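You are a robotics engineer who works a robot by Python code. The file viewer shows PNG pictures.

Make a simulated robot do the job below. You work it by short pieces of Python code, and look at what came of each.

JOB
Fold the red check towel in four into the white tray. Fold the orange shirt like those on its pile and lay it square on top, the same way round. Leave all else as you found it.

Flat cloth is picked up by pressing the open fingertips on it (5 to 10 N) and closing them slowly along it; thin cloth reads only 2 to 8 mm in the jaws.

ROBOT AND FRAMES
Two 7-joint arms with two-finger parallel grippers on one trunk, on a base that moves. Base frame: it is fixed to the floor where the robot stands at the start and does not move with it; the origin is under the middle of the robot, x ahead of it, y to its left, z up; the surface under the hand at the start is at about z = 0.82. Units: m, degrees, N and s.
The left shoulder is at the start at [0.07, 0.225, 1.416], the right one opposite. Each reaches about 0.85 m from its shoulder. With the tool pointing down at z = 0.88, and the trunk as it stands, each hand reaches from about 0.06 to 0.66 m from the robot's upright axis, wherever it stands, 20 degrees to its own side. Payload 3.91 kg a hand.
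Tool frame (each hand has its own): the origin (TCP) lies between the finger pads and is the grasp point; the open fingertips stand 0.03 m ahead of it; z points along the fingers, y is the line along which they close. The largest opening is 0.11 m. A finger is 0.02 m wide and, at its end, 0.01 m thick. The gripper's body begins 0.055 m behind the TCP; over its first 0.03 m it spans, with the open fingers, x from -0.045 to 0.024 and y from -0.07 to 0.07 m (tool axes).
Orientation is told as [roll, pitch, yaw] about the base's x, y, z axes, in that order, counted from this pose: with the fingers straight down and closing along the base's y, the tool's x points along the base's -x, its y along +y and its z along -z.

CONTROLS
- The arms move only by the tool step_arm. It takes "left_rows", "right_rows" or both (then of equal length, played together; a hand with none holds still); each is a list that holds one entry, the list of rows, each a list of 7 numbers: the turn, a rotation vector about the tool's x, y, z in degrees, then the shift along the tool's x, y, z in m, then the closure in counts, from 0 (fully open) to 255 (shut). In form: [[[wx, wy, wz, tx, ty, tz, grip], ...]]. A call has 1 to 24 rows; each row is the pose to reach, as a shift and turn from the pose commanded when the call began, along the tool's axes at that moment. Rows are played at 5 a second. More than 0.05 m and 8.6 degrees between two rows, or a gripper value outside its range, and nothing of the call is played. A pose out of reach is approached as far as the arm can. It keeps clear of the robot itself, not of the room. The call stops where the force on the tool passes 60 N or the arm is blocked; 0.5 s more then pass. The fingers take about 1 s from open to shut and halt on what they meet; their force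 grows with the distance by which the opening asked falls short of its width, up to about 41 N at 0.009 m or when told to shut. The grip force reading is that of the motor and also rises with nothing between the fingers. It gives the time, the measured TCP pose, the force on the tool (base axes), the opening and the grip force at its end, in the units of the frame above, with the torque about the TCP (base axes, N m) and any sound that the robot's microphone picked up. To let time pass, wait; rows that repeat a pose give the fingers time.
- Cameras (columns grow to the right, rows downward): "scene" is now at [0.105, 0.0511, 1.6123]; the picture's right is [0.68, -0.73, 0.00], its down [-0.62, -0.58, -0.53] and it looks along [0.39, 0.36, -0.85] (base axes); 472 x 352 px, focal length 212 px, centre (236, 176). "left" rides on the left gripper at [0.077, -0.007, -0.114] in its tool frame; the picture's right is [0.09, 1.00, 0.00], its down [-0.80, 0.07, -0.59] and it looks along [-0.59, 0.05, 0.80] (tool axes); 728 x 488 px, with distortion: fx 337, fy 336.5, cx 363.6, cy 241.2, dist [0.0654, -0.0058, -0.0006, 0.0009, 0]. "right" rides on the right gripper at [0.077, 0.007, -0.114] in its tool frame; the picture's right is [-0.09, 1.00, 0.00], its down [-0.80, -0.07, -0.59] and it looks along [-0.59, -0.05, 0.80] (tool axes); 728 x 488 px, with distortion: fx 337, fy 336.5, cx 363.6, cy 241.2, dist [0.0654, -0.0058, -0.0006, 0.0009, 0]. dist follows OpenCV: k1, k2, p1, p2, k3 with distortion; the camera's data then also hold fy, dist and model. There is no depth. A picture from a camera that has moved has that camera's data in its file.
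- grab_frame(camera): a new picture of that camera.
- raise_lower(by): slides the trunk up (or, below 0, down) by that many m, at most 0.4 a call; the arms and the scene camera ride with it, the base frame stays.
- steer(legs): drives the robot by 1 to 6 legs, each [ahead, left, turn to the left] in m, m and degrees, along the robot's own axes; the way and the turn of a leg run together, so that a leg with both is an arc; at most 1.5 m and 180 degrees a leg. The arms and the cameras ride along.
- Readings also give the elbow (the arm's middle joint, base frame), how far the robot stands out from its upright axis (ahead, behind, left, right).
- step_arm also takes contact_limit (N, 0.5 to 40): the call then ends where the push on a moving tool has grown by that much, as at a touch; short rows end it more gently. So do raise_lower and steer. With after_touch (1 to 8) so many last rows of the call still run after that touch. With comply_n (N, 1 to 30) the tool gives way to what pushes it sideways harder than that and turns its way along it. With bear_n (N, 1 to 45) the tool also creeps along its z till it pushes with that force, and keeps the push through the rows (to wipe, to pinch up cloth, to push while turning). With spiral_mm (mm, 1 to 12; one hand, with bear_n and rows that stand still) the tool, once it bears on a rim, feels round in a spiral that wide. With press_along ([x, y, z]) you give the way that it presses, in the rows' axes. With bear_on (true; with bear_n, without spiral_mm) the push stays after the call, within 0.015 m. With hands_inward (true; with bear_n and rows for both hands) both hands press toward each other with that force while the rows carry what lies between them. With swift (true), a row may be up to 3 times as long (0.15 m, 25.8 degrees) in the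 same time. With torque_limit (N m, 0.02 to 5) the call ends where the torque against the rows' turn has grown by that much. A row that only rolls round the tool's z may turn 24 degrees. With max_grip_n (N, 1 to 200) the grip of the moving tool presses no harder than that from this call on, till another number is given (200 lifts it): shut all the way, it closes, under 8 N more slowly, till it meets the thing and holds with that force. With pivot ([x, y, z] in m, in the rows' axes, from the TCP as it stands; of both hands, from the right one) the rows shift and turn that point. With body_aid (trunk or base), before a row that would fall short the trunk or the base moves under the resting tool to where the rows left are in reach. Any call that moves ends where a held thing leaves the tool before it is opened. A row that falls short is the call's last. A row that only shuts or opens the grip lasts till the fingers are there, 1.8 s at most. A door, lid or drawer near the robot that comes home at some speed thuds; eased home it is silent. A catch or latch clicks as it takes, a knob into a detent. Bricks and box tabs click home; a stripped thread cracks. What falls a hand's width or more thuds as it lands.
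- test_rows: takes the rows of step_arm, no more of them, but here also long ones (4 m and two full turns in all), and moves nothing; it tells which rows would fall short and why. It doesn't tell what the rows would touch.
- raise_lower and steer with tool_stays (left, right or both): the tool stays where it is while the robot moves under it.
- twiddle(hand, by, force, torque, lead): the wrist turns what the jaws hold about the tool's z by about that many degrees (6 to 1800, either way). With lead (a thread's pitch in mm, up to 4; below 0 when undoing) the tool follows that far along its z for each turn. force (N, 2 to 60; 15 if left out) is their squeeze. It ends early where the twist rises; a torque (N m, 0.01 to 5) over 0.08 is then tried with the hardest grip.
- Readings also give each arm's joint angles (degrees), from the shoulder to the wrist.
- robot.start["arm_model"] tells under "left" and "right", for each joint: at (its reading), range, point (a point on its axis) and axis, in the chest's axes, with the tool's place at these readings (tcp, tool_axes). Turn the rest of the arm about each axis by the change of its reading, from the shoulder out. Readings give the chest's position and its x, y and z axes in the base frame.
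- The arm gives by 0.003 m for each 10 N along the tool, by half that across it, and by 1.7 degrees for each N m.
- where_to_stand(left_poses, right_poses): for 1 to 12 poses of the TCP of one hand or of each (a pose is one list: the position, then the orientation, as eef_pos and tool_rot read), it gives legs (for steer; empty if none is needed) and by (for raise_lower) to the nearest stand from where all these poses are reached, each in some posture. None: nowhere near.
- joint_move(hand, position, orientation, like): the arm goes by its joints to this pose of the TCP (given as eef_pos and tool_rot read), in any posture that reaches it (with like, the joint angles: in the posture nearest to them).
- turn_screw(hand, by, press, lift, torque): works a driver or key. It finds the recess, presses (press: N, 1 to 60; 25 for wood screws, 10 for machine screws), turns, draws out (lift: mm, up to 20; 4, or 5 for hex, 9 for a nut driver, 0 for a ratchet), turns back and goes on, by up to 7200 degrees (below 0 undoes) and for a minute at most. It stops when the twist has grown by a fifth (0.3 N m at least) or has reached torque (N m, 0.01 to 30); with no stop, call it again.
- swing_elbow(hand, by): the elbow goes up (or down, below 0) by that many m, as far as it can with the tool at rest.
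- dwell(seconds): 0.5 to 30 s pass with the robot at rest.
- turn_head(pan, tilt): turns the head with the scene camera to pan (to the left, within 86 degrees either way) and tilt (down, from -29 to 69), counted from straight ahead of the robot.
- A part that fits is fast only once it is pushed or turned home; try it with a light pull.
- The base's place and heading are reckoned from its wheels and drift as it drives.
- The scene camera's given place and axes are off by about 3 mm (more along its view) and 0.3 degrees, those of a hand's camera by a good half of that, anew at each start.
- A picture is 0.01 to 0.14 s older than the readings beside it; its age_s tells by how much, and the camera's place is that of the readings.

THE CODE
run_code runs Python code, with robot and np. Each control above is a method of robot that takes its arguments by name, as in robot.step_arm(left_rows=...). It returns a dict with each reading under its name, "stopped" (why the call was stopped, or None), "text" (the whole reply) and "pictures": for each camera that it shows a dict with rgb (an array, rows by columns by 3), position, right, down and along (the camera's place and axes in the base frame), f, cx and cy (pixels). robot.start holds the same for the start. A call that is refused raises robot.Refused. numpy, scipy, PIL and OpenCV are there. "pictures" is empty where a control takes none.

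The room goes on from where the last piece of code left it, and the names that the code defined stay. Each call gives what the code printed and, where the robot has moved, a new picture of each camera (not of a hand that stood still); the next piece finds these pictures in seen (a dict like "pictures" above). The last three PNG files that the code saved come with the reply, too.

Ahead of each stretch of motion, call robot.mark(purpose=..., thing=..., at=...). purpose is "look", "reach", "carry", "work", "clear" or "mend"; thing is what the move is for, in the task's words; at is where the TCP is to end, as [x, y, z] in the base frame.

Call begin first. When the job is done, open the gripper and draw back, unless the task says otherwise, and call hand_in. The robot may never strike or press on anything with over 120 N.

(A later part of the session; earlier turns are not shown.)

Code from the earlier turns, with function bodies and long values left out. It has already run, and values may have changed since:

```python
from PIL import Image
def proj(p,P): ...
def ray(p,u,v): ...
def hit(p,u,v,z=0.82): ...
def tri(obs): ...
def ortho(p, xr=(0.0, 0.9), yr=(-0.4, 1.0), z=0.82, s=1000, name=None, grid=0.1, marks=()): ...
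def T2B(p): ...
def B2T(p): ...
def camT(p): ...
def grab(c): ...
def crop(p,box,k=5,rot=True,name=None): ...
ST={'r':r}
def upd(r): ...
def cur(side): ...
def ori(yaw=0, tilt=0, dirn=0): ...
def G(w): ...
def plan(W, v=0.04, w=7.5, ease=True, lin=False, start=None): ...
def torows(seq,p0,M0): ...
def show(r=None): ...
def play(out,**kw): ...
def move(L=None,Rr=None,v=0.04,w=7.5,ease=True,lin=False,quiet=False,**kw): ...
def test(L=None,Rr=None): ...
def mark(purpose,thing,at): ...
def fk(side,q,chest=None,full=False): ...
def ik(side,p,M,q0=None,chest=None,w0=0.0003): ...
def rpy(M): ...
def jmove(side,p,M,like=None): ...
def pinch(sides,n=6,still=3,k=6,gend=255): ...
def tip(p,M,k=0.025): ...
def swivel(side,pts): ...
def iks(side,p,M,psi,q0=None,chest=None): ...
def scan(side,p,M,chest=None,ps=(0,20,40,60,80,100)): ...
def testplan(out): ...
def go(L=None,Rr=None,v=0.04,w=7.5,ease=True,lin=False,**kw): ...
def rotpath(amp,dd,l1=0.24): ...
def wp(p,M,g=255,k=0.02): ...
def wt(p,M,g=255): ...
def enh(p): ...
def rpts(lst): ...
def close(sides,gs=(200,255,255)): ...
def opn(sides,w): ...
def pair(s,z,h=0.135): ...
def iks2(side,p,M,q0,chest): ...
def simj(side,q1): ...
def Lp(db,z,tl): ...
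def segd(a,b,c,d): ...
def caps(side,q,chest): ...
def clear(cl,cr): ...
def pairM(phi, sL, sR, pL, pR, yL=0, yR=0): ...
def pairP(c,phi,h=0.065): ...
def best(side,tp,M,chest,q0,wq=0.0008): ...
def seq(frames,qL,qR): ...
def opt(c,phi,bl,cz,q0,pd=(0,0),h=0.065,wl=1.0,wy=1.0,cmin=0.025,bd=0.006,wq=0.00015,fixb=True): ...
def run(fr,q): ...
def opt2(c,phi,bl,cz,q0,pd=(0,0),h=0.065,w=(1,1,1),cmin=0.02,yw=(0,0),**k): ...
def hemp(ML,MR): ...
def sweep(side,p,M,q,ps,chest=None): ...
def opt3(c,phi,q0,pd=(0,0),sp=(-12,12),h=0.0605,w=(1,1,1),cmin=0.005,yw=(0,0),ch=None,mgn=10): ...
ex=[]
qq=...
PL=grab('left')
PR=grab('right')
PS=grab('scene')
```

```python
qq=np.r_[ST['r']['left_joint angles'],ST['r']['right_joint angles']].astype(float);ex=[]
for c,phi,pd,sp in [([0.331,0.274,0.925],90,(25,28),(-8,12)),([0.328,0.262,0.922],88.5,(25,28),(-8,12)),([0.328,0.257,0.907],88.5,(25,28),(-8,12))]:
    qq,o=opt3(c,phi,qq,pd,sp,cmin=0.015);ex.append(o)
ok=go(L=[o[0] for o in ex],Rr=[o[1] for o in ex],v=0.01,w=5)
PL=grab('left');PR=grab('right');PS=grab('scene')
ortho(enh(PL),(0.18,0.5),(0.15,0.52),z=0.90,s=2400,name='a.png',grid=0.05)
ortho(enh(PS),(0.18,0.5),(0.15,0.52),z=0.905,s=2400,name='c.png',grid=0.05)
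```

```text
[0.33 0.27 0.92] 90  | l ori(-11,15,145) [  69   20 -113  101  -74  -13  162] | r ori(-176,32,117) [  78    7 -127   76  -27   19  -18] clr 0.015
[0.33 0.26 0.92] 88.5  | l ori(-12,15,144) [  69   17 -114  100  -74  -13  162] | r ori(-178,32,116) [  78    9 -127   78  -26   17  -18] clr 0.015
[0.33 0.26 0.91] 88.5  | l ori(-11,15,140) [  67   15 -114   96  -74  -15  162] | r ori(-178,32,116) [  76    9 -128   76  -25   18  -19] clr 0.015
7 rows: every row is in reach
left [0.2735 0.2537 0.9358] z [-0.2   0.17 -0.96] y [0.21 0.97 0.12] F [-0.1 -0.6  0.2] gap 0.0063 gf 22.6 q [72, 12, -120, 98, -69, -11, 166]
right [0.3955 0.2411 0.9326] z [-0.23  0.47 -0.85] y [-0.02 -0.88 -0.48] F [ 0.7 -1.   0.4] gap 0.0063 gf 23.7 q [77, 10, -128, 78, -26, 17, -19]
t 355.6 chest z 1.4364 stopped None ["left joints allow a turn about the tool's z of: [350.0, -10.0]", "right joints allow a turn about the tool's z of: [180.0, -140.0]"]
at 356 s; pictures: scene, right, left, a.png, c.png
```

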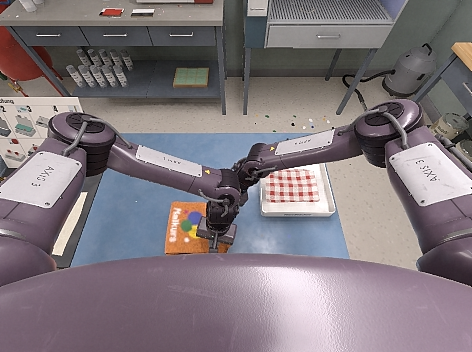

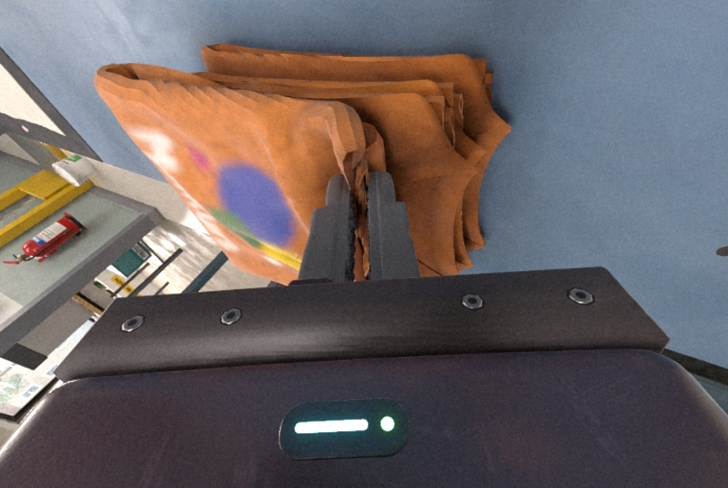

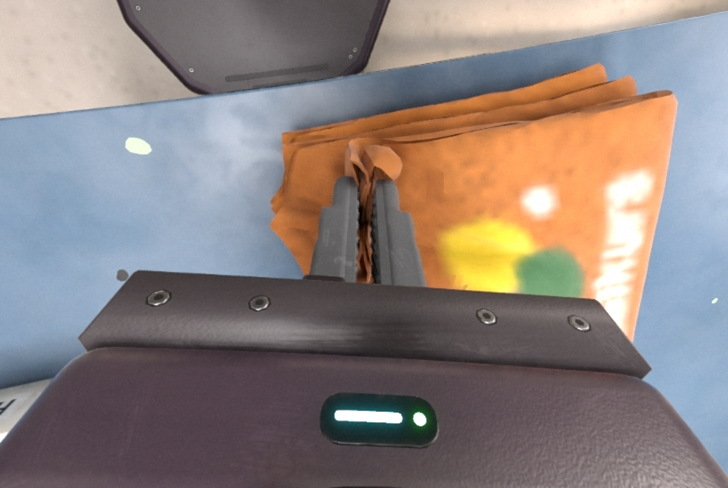

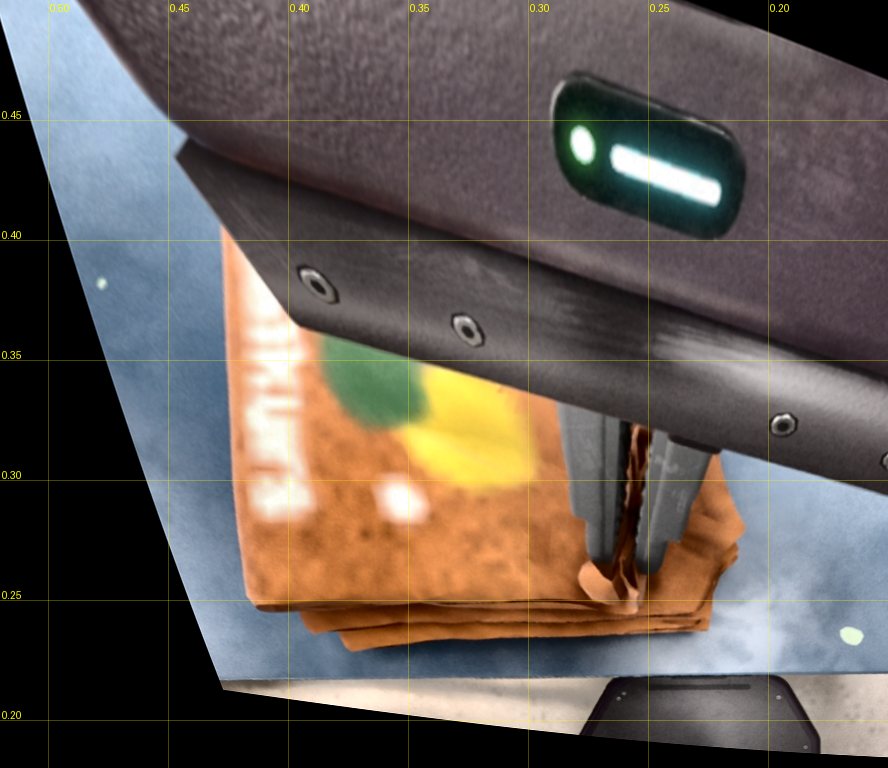

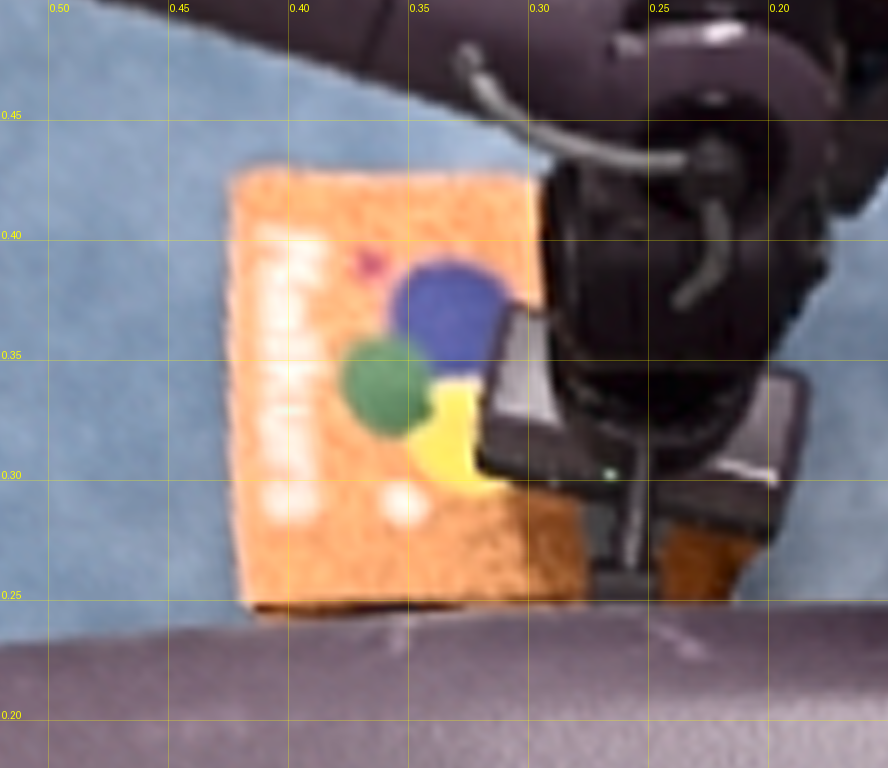

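```python
mark('clear','orange shirt on its pile',[0.33,0.2,1.0])
(pL,ML),(pR,MR)=cur('left'),cur('right')
tL=pL+0.03*ML[:,2];tR=pR+0.03*MR[:,2]
g=G(0.024)
off=[np.array(x) for x in([0,-0.022,0.010],[0,-0.045,0.014],[0,-0.062,0.035],[0,-0.07,0.07])]
L=[wt(tL+o,ML,g) for o in off];Rr=[wt(tR+o,MR,g) for o in off]
if testplan(plan({'left':L,'right':Rr},0.015)):
    opn(['left','right'],0.024)
    move(L=L,Rr=Rr,v=0.014)
PL=grab('left');PR=grab('right');PS=grab('scene')
ortho(enh(PL),(0.18,0.5),(0.15,0.52),z=0.90,s=2400,name='a.png',grid=0.05)
ortho(enh(PR),(0.18,0.5),(0.15,0.52),z=0.90,s=2400,name='b.png',grid=0.05)
ortho(enh(PS),(0.18,0.5),(0.15,0.52),z=0.905,s=2400,name='c.png',grid=0.05)
```

```text
9 rows: every row is in reach
left [0.2735 0.184  1.0058] z [-0.21  0.17 -0.96] y [0.21 0.97 0.12] F [-1.  -1.3 -1.5] gap 0.0244 gf 0.1 q [72, 4, -106, 97, -84, -8, 173]
right [0.3948 0.1705 1.0016] z [-0.23  0.47 -0.85] y [-0.03 -0.88 -0.48] F [ 1.8 -1.3 -1.2] gap 0.0241 gf 0.0 q [85, 27, -125, 95, -32, 16, -23]
t 363.7 chest z 1.4375 stopped None ["left joints allow a turn about the tool's z of: [320.0, 0.0]", "right joints allow a turn about the tool's z of: [180.0, -130.0]"]
at 364 s; pictures: scene, right, left, a.png, b.png, c.png
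```

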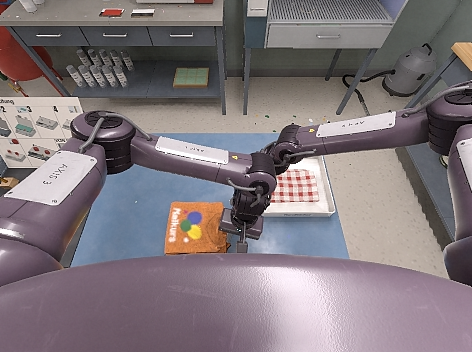

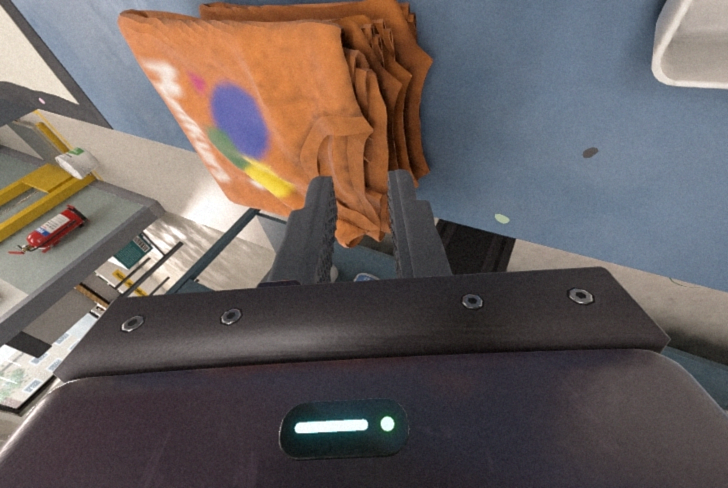

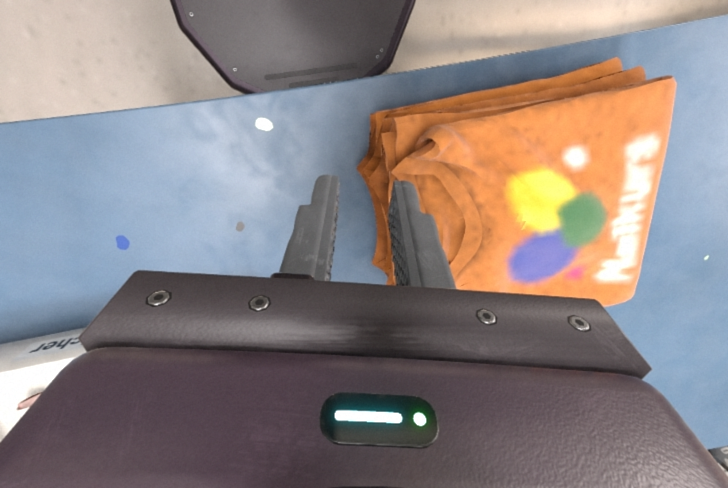

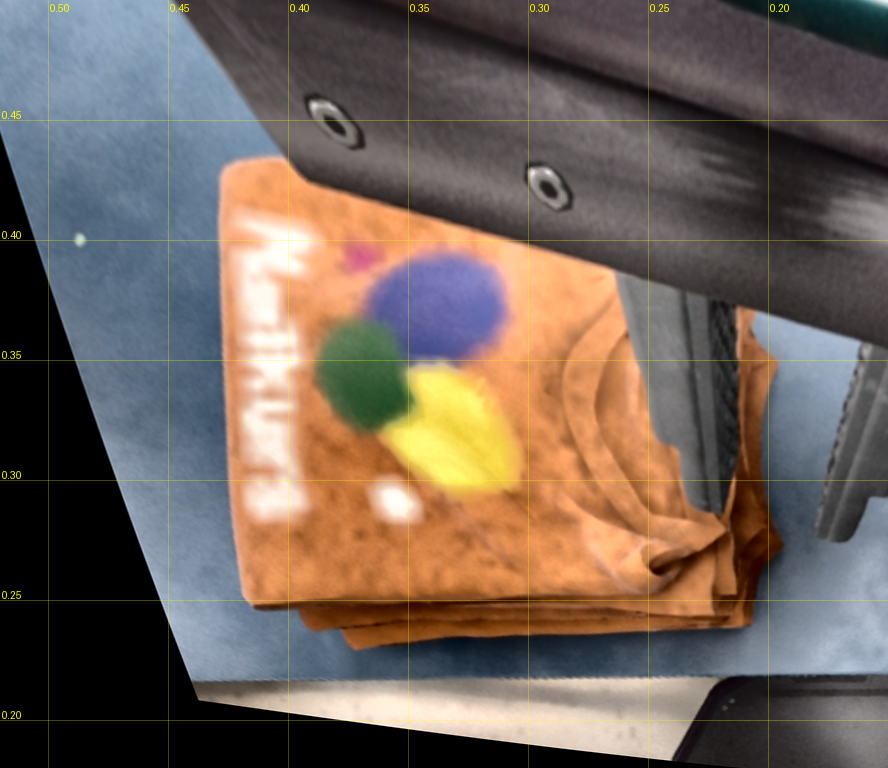

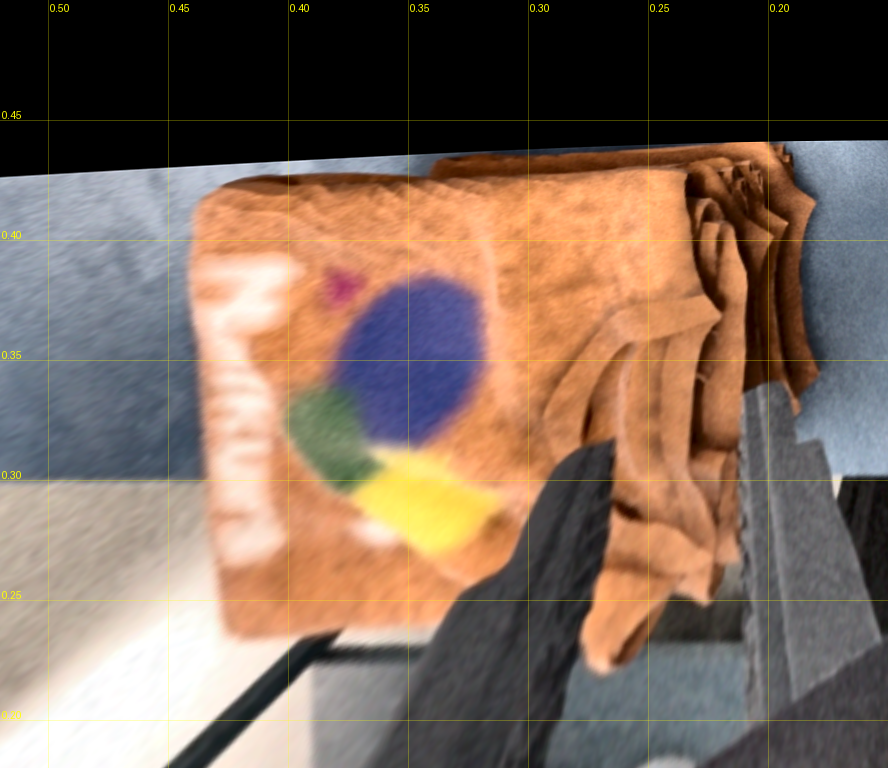

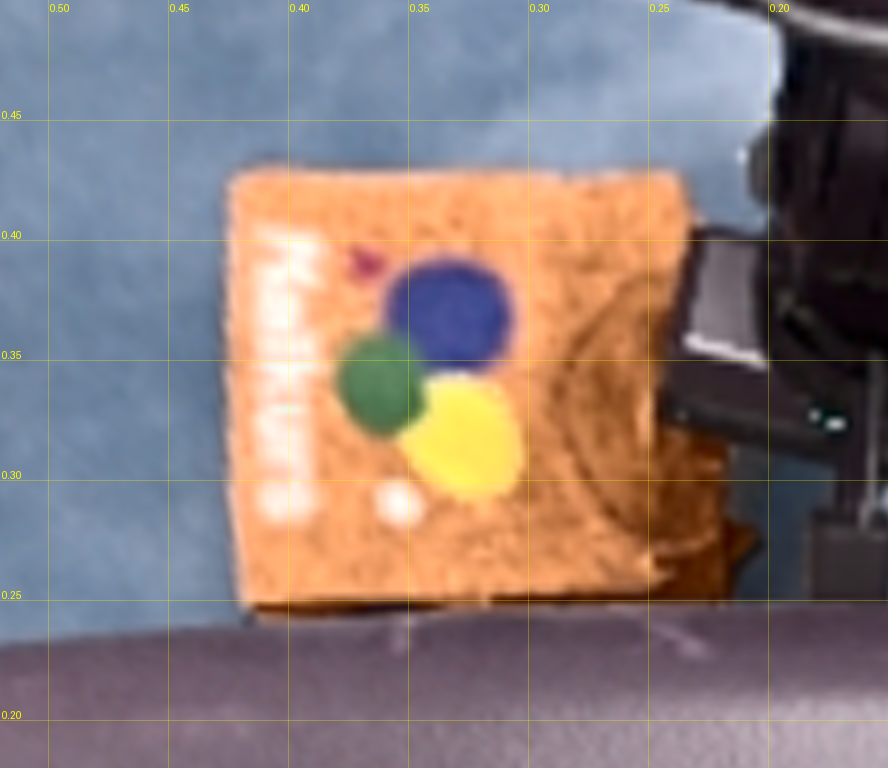

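```python
crop(enh(PL),(350,90,530,290),k=6,rot=True,name='a.png')
crop(enh(PR),(270,0,450,260),k=5,rot=False,name='b.png')
print(PL['position'],PR['position'])
print('corner',tri([(PL,436,143),(PR,347,245)]))
print('near neck',tri([(PL,393,170),(PR,380,213)]))
print('far neck',tri([(PR,373,130),(PS,*proj(PS,np.array([0.38,0.222,0.905])))]))
print('yellow',tri([(PL,541,200),(PR,268,178),(PS,*proj(PS,np.array([0.318,0.327,0.905])))]))
print('blue',tri([(PL,541,257),(PR,240,118),(PS,*proj(PS,np.array([0.367,0.333,0.905])))]))
```

```text
[0.22274566 0.17113238 1.1335    ] [0.4952286  0.11786093 1.0786    ]
corner (array([0.26070444, 0.24399934, 0.92358487]), [array([1.6, 0.3]), array([1.1, 0.2])])
near neck (array([0.28062833, 0.22269853, 0.89295292]), [array([2.5, 0.4]), array([2. , 0.5])])
far neck (array([0.37642989, 0.21813948, 0.90941647]), [array([-5.8, -2.7]), array([1. , 0.5])])
yellow (array([0.31328551, 0.32218177, 0.91718504]), [array([ 2.1, -0. ]), array([-1.6, -1.4]), array([0.7, 0.4])])
blue (array([0.3645179 , 0.33095216, 0.91104923]), [array([1.5, 0.2]), array([ 0.2, -0.6]), array([0.2, 0.1])])
at 364 s; pictures: a.png, b.png
```

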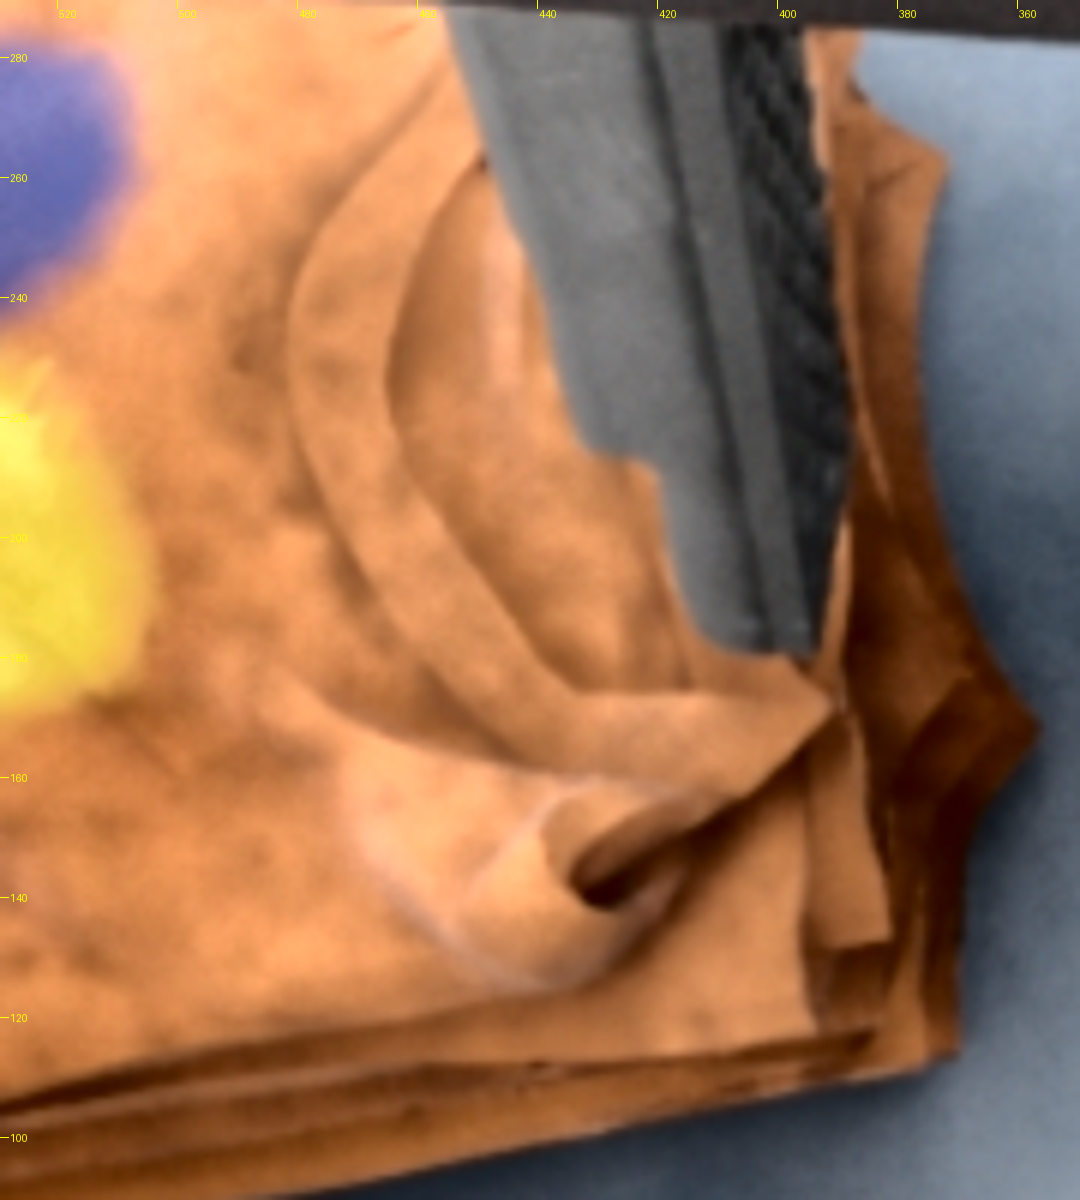

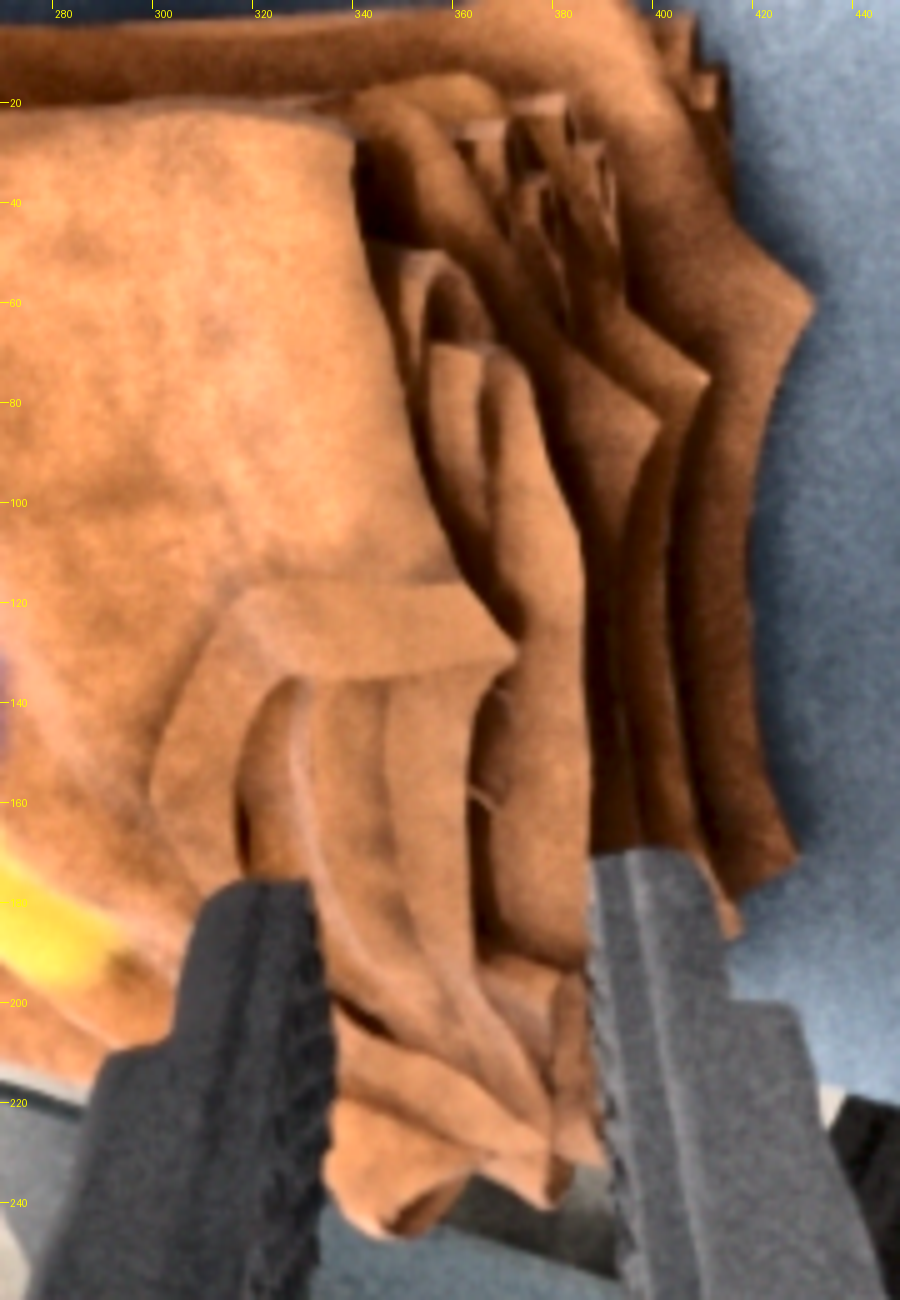

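```python
mark('mend','orange shirt near shoulder corner',[0.25,0.222,0.932])
ML=ori(-28,16,125);g=G(0.004)
(pR,MR)=cur('right')
MRe=ori(150,15,110)
L=[wt([0.272,0.235,0.968],ori(-22,15,130),G(0.012)),wt([0.276,0.272,0.940],ML,g),wt([0.273,0.268,0.913],ML,g)]
Rr=[wt([0.41,0.13,1.0],ori(170,25,112),G(0.04)),wt([0.42,0.08,1.02],ori(160,18,110),G(0.06)),wt([0.425,0.06,1.03],MRe,G(0.07))]
L2=[wt([0.261,0.247,0.906],ML,g),wt([0.250,0.228,0.901],ML,g),wt([0.246,0.215,0.925],ML,g),wt([0.255,0.215,0.965],ML,G(0.03))]
print(testplan(plan({'left':L+L2,'right':Rr+[Rr[-1]]*4},0.02)))
if go(L=L,Rr=Rr,v=0.022):
    ok=go(L=L2,v=0.01)
PL=grab('left');PR=grab('right');PS=grab('scene')
ortho(enh(PL),(0.18,0.5),(0.15,0.52),z=0.90,s=2400,name='a.png',grid=0.05)
ortho(enh(PR),(0.18,0.5),(0.15,0.52),z=0.90,s=2400,name='b.png',grid=0.05)
crop(enh(PL),(280,60,560,300),k=4,rot=True,name='c.png')
```

```text
15 rows: every row is in reach
True
9 rows: every row is in reach
left [0.2766 0.2608 0.9422] z [-0.15  0.23 -0.96] y [0.48 0.87 0.13] F [-0.2  0.1  0.1] gap 0.0122 gf 0.0 q [77, 7, -126, 99, -68, -9, 155]
right [0.4273 0.0527 1.0581] z [-0.09  0.25 -0.96] y [-0.51 -0.84 -0.18] F [-0.1  0.1 -1.4] gap 0.0699 gf 0.2 q [98, 40, -125, 106, -49, 9, 4]
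t 366.6 chest z 1.4369 stopped None ["left joints allow a turn about the tool's z of: [340.0, -20.0]", "right joints allow a turn about the tool's z of: [180.0, -180.0]"]
14 rows: every row is in reach
left [0.2599 0.2083 0.9942] z [-0.16  0.23 -0.96] y [0.48 0.87 0.12] F [-1.1 -1.6 -0.7] gap 0.0303 gf 0.0 q [79, 1, -118, 102, -76, -5, 164]
right [0.4273 0.0525 1.0581] z [-0.09  0.25 -0.96] y [-0.51 -0.84 -0.18] F [ 0.   0.2 -1.6] gap 0.0699 gf 0.2 q [98, 40, -125, 106, -49, 9, 4]
t 370.2 chest z 1.4369 stopped None ["left joints allow a turn about the tool's z of: [220.0, -10.0]"]
at 370 s; pictures: scene, right, left, a.png, b.png, c.png
```

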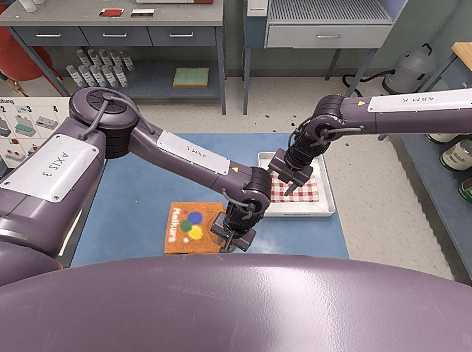

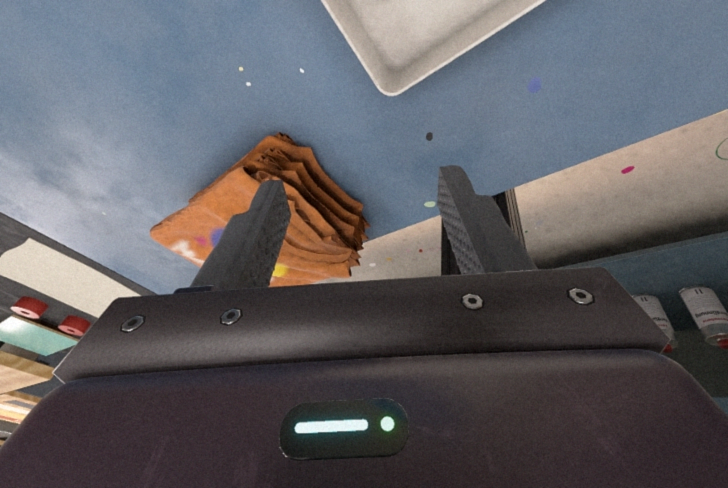

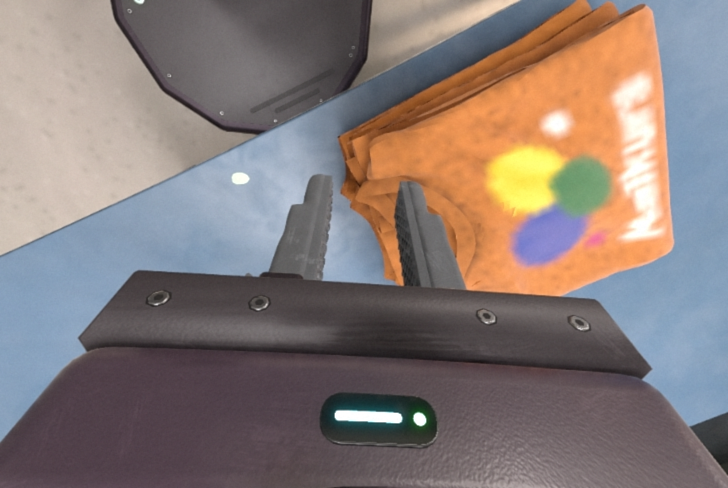

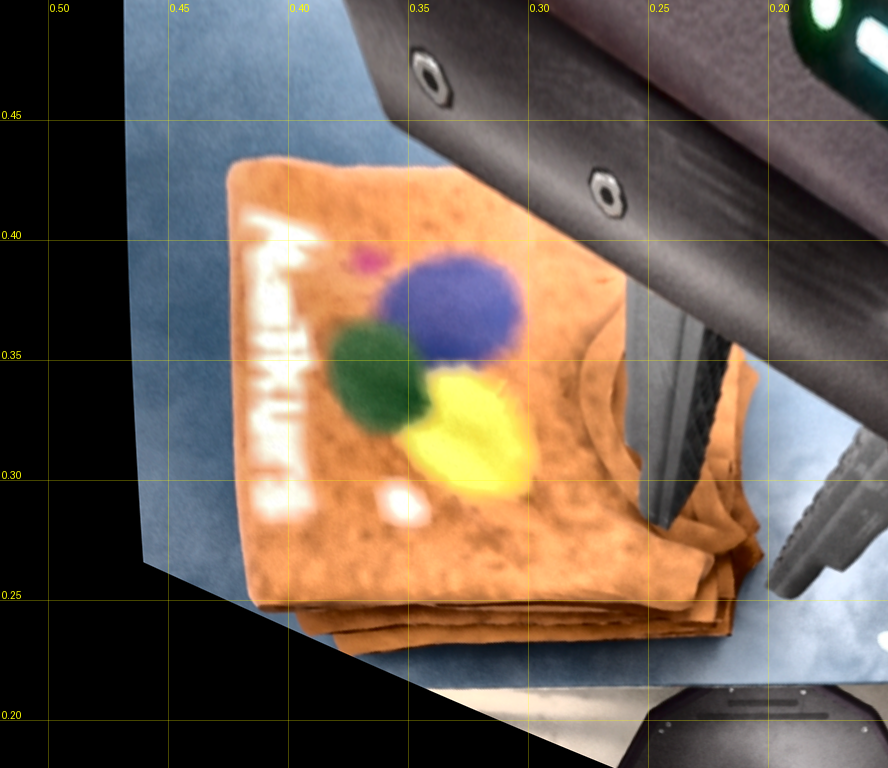

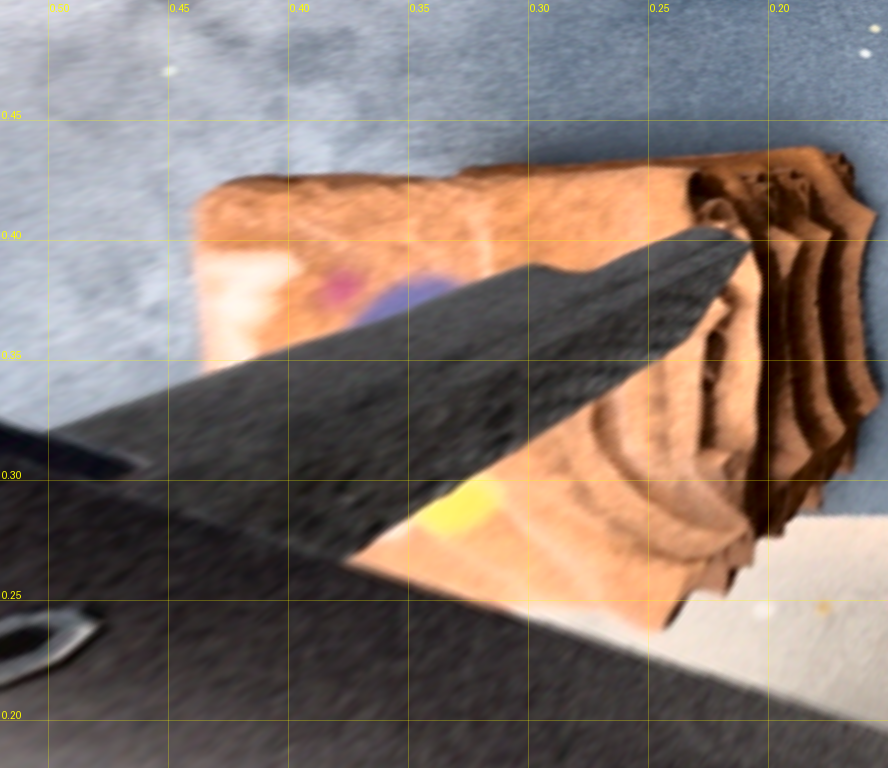

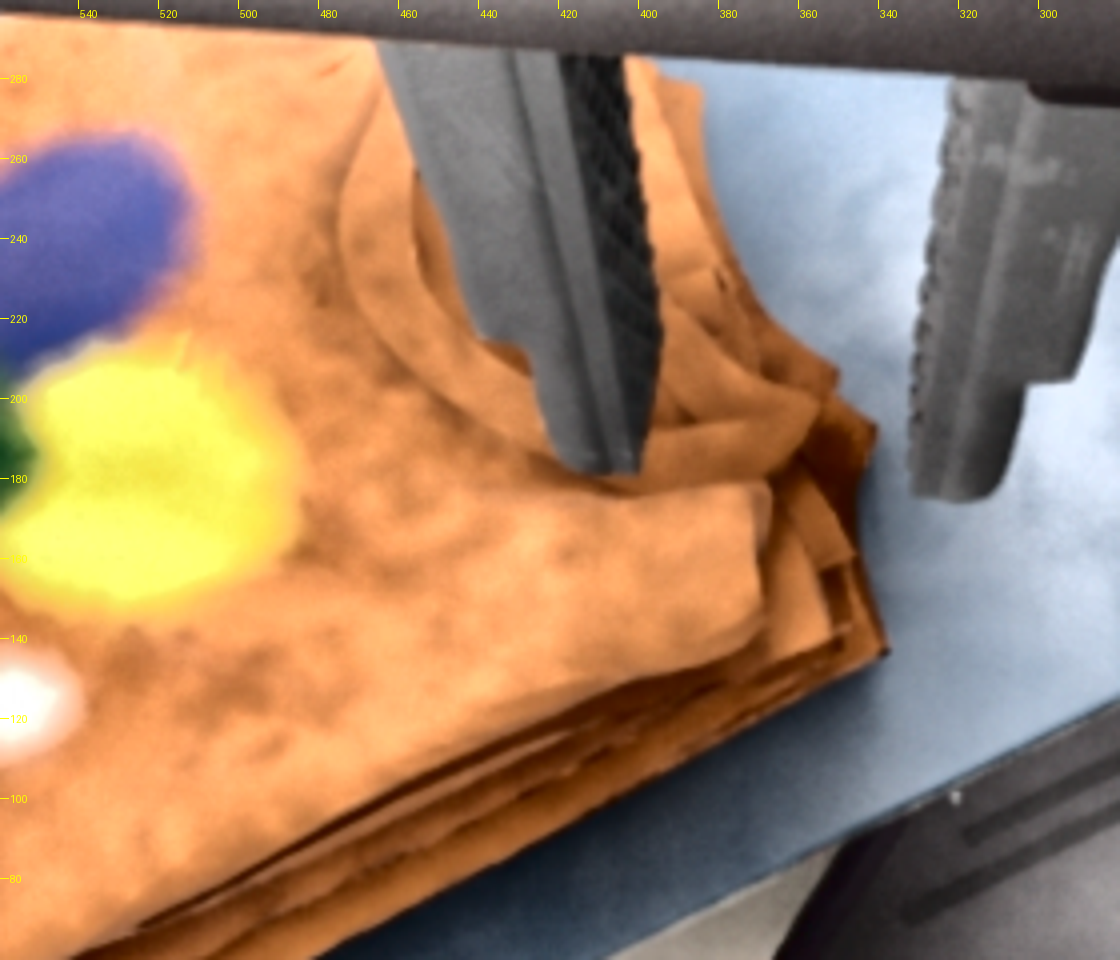

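```python
ML=ori(-90,10,-90)
mark('clear','orange shirt on its pile',tip([0.36,0.57,1.03],ML,0.03))
ok=go(L=[wt([0.29,0.30,1.0],ori(-45,10,130),G(0.05)),wt([0.36,0.57,1.03],ML,G(0.08))])
PL=grab('left');PR=grab('right');PS=grab('scene')
ortho(enh(PL),(0.18,0.5),(0.15,0.52),z=0.905,s=2400,name='a.png',grid=0.05)
ortho(enh(PS),(0.18,0.8),(-0.25,0.55),z=0.87,s=1400,name='b.png',grid=0.05)
Image.fromarray(enh(PL)['rgb']).resize((1456,976),Image.BICUBIC).save('c.png')
```

```text
12 rows: every row is in reach
left [0.3618 0.5753 1.0579] z [ 0.   -0.18 -0.98] y [ 1. -0.  0.] F [-0.4 -0.3 -1.4] gap 0.0784 gf 0.1 q [97, 85, -120, 108, -64, 3, 21]
right [0.4271 0.0544 1.0591] z [-0.08  0.25 -0.96] y [-0.51 -0.84 -0.17] F [ 0.2 -0.   0. ] gap 0.0699 gf 0.1 q [98, 40, -125, 106, -49, 9, 4]
t 373.8 chest z 1.4367 stopped None ["left joints allow a turn about the tool's z of: [190.0, -150.0]"]
at 374 s; pictures: scene, left, a.png, b.png, c.png
```

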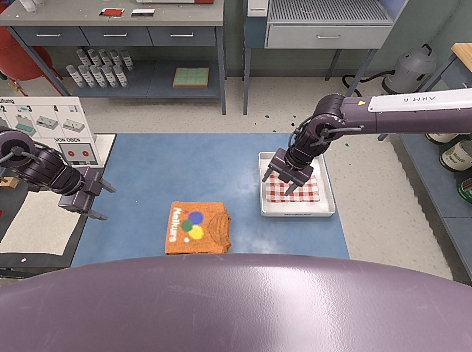

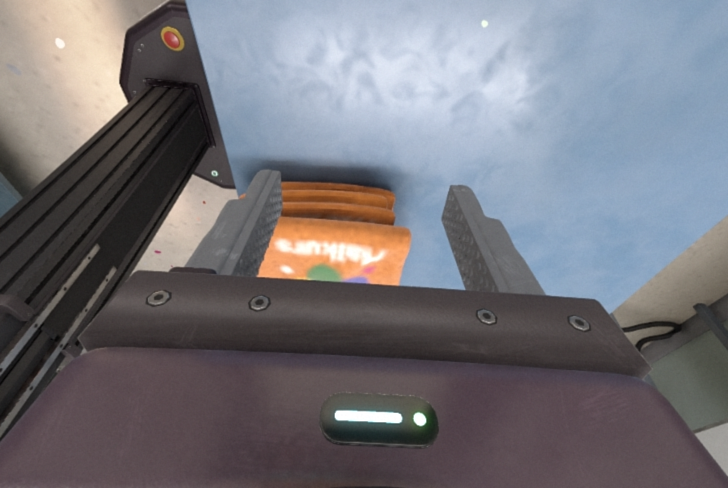

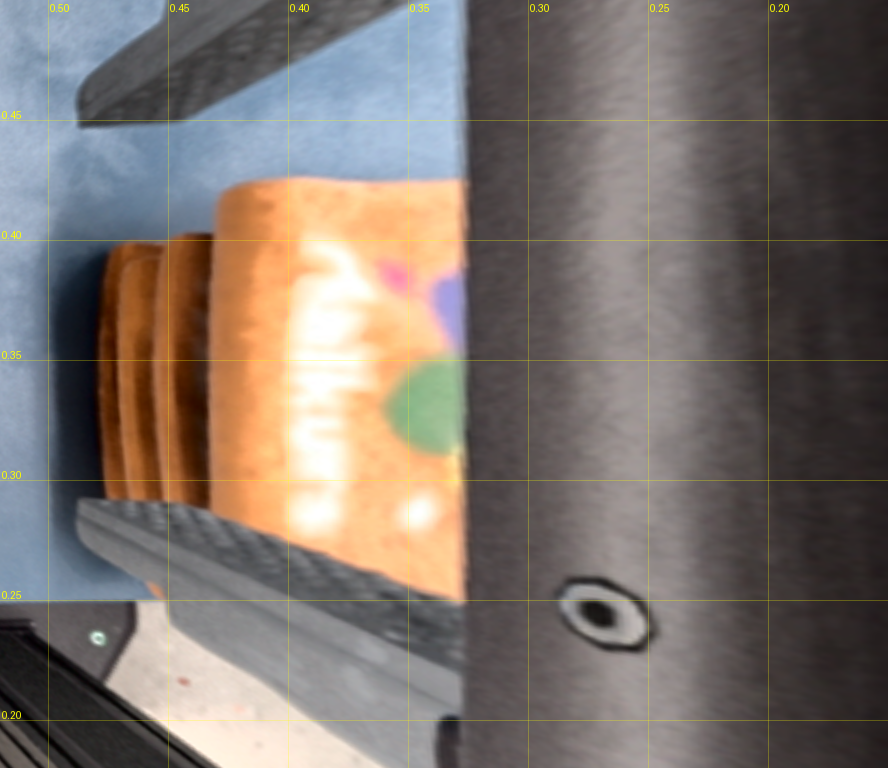

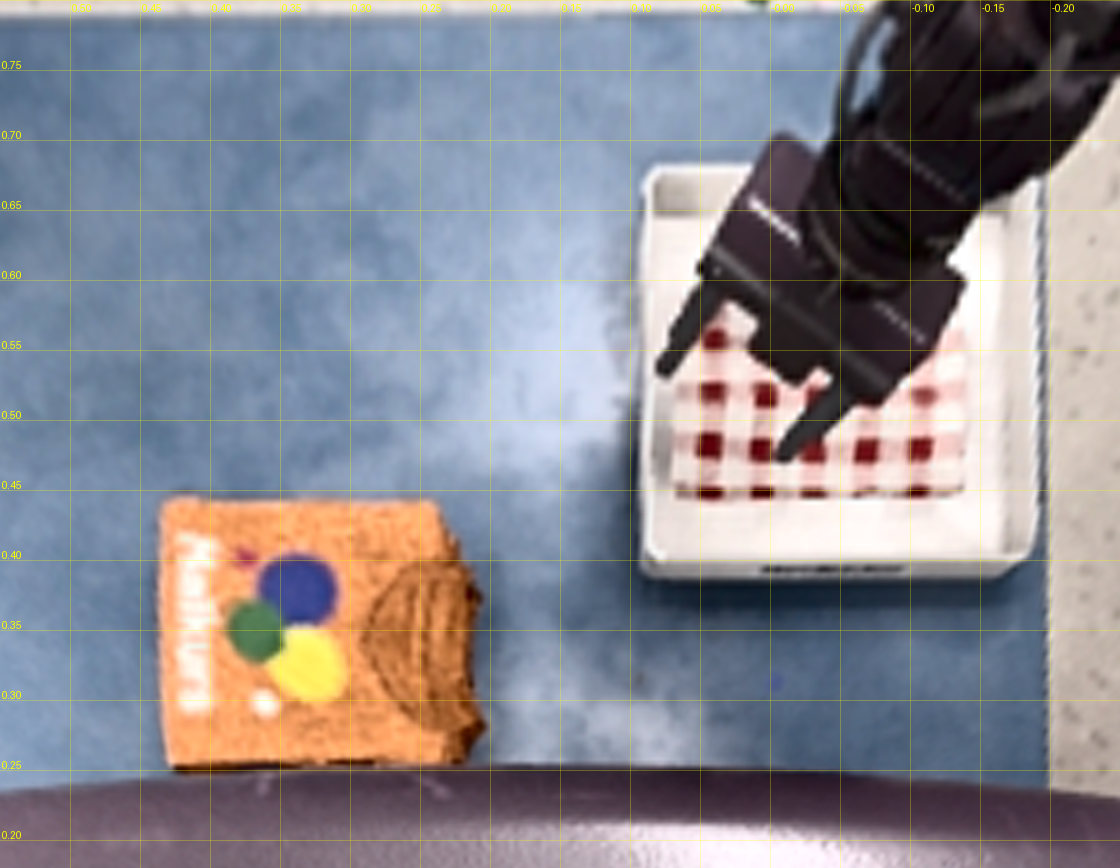

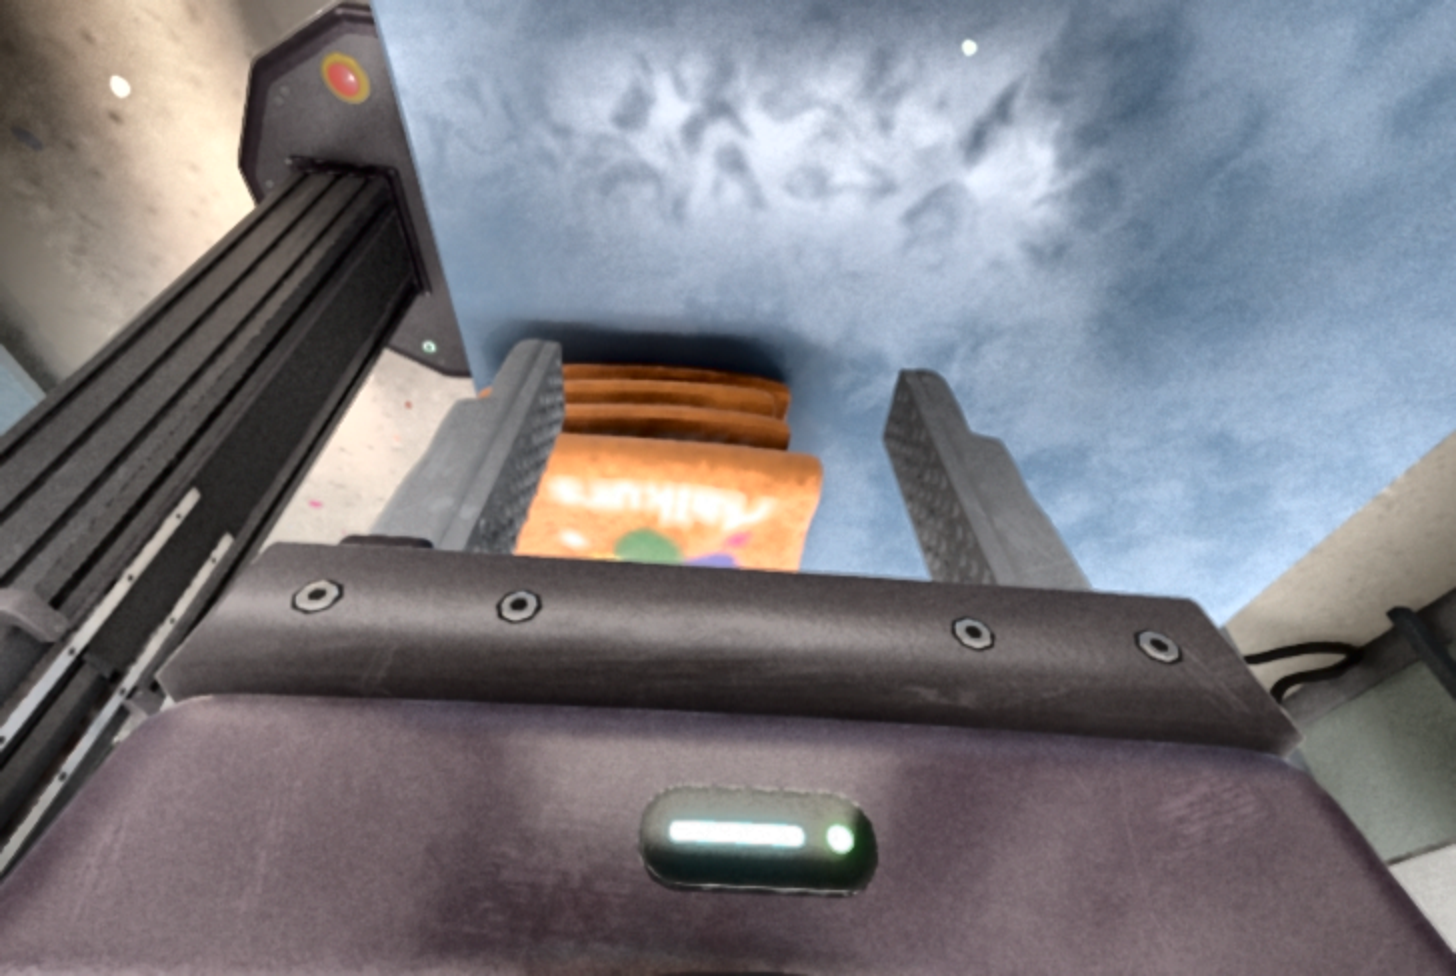

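Request:
hand_in()

```text
Handed in.
```

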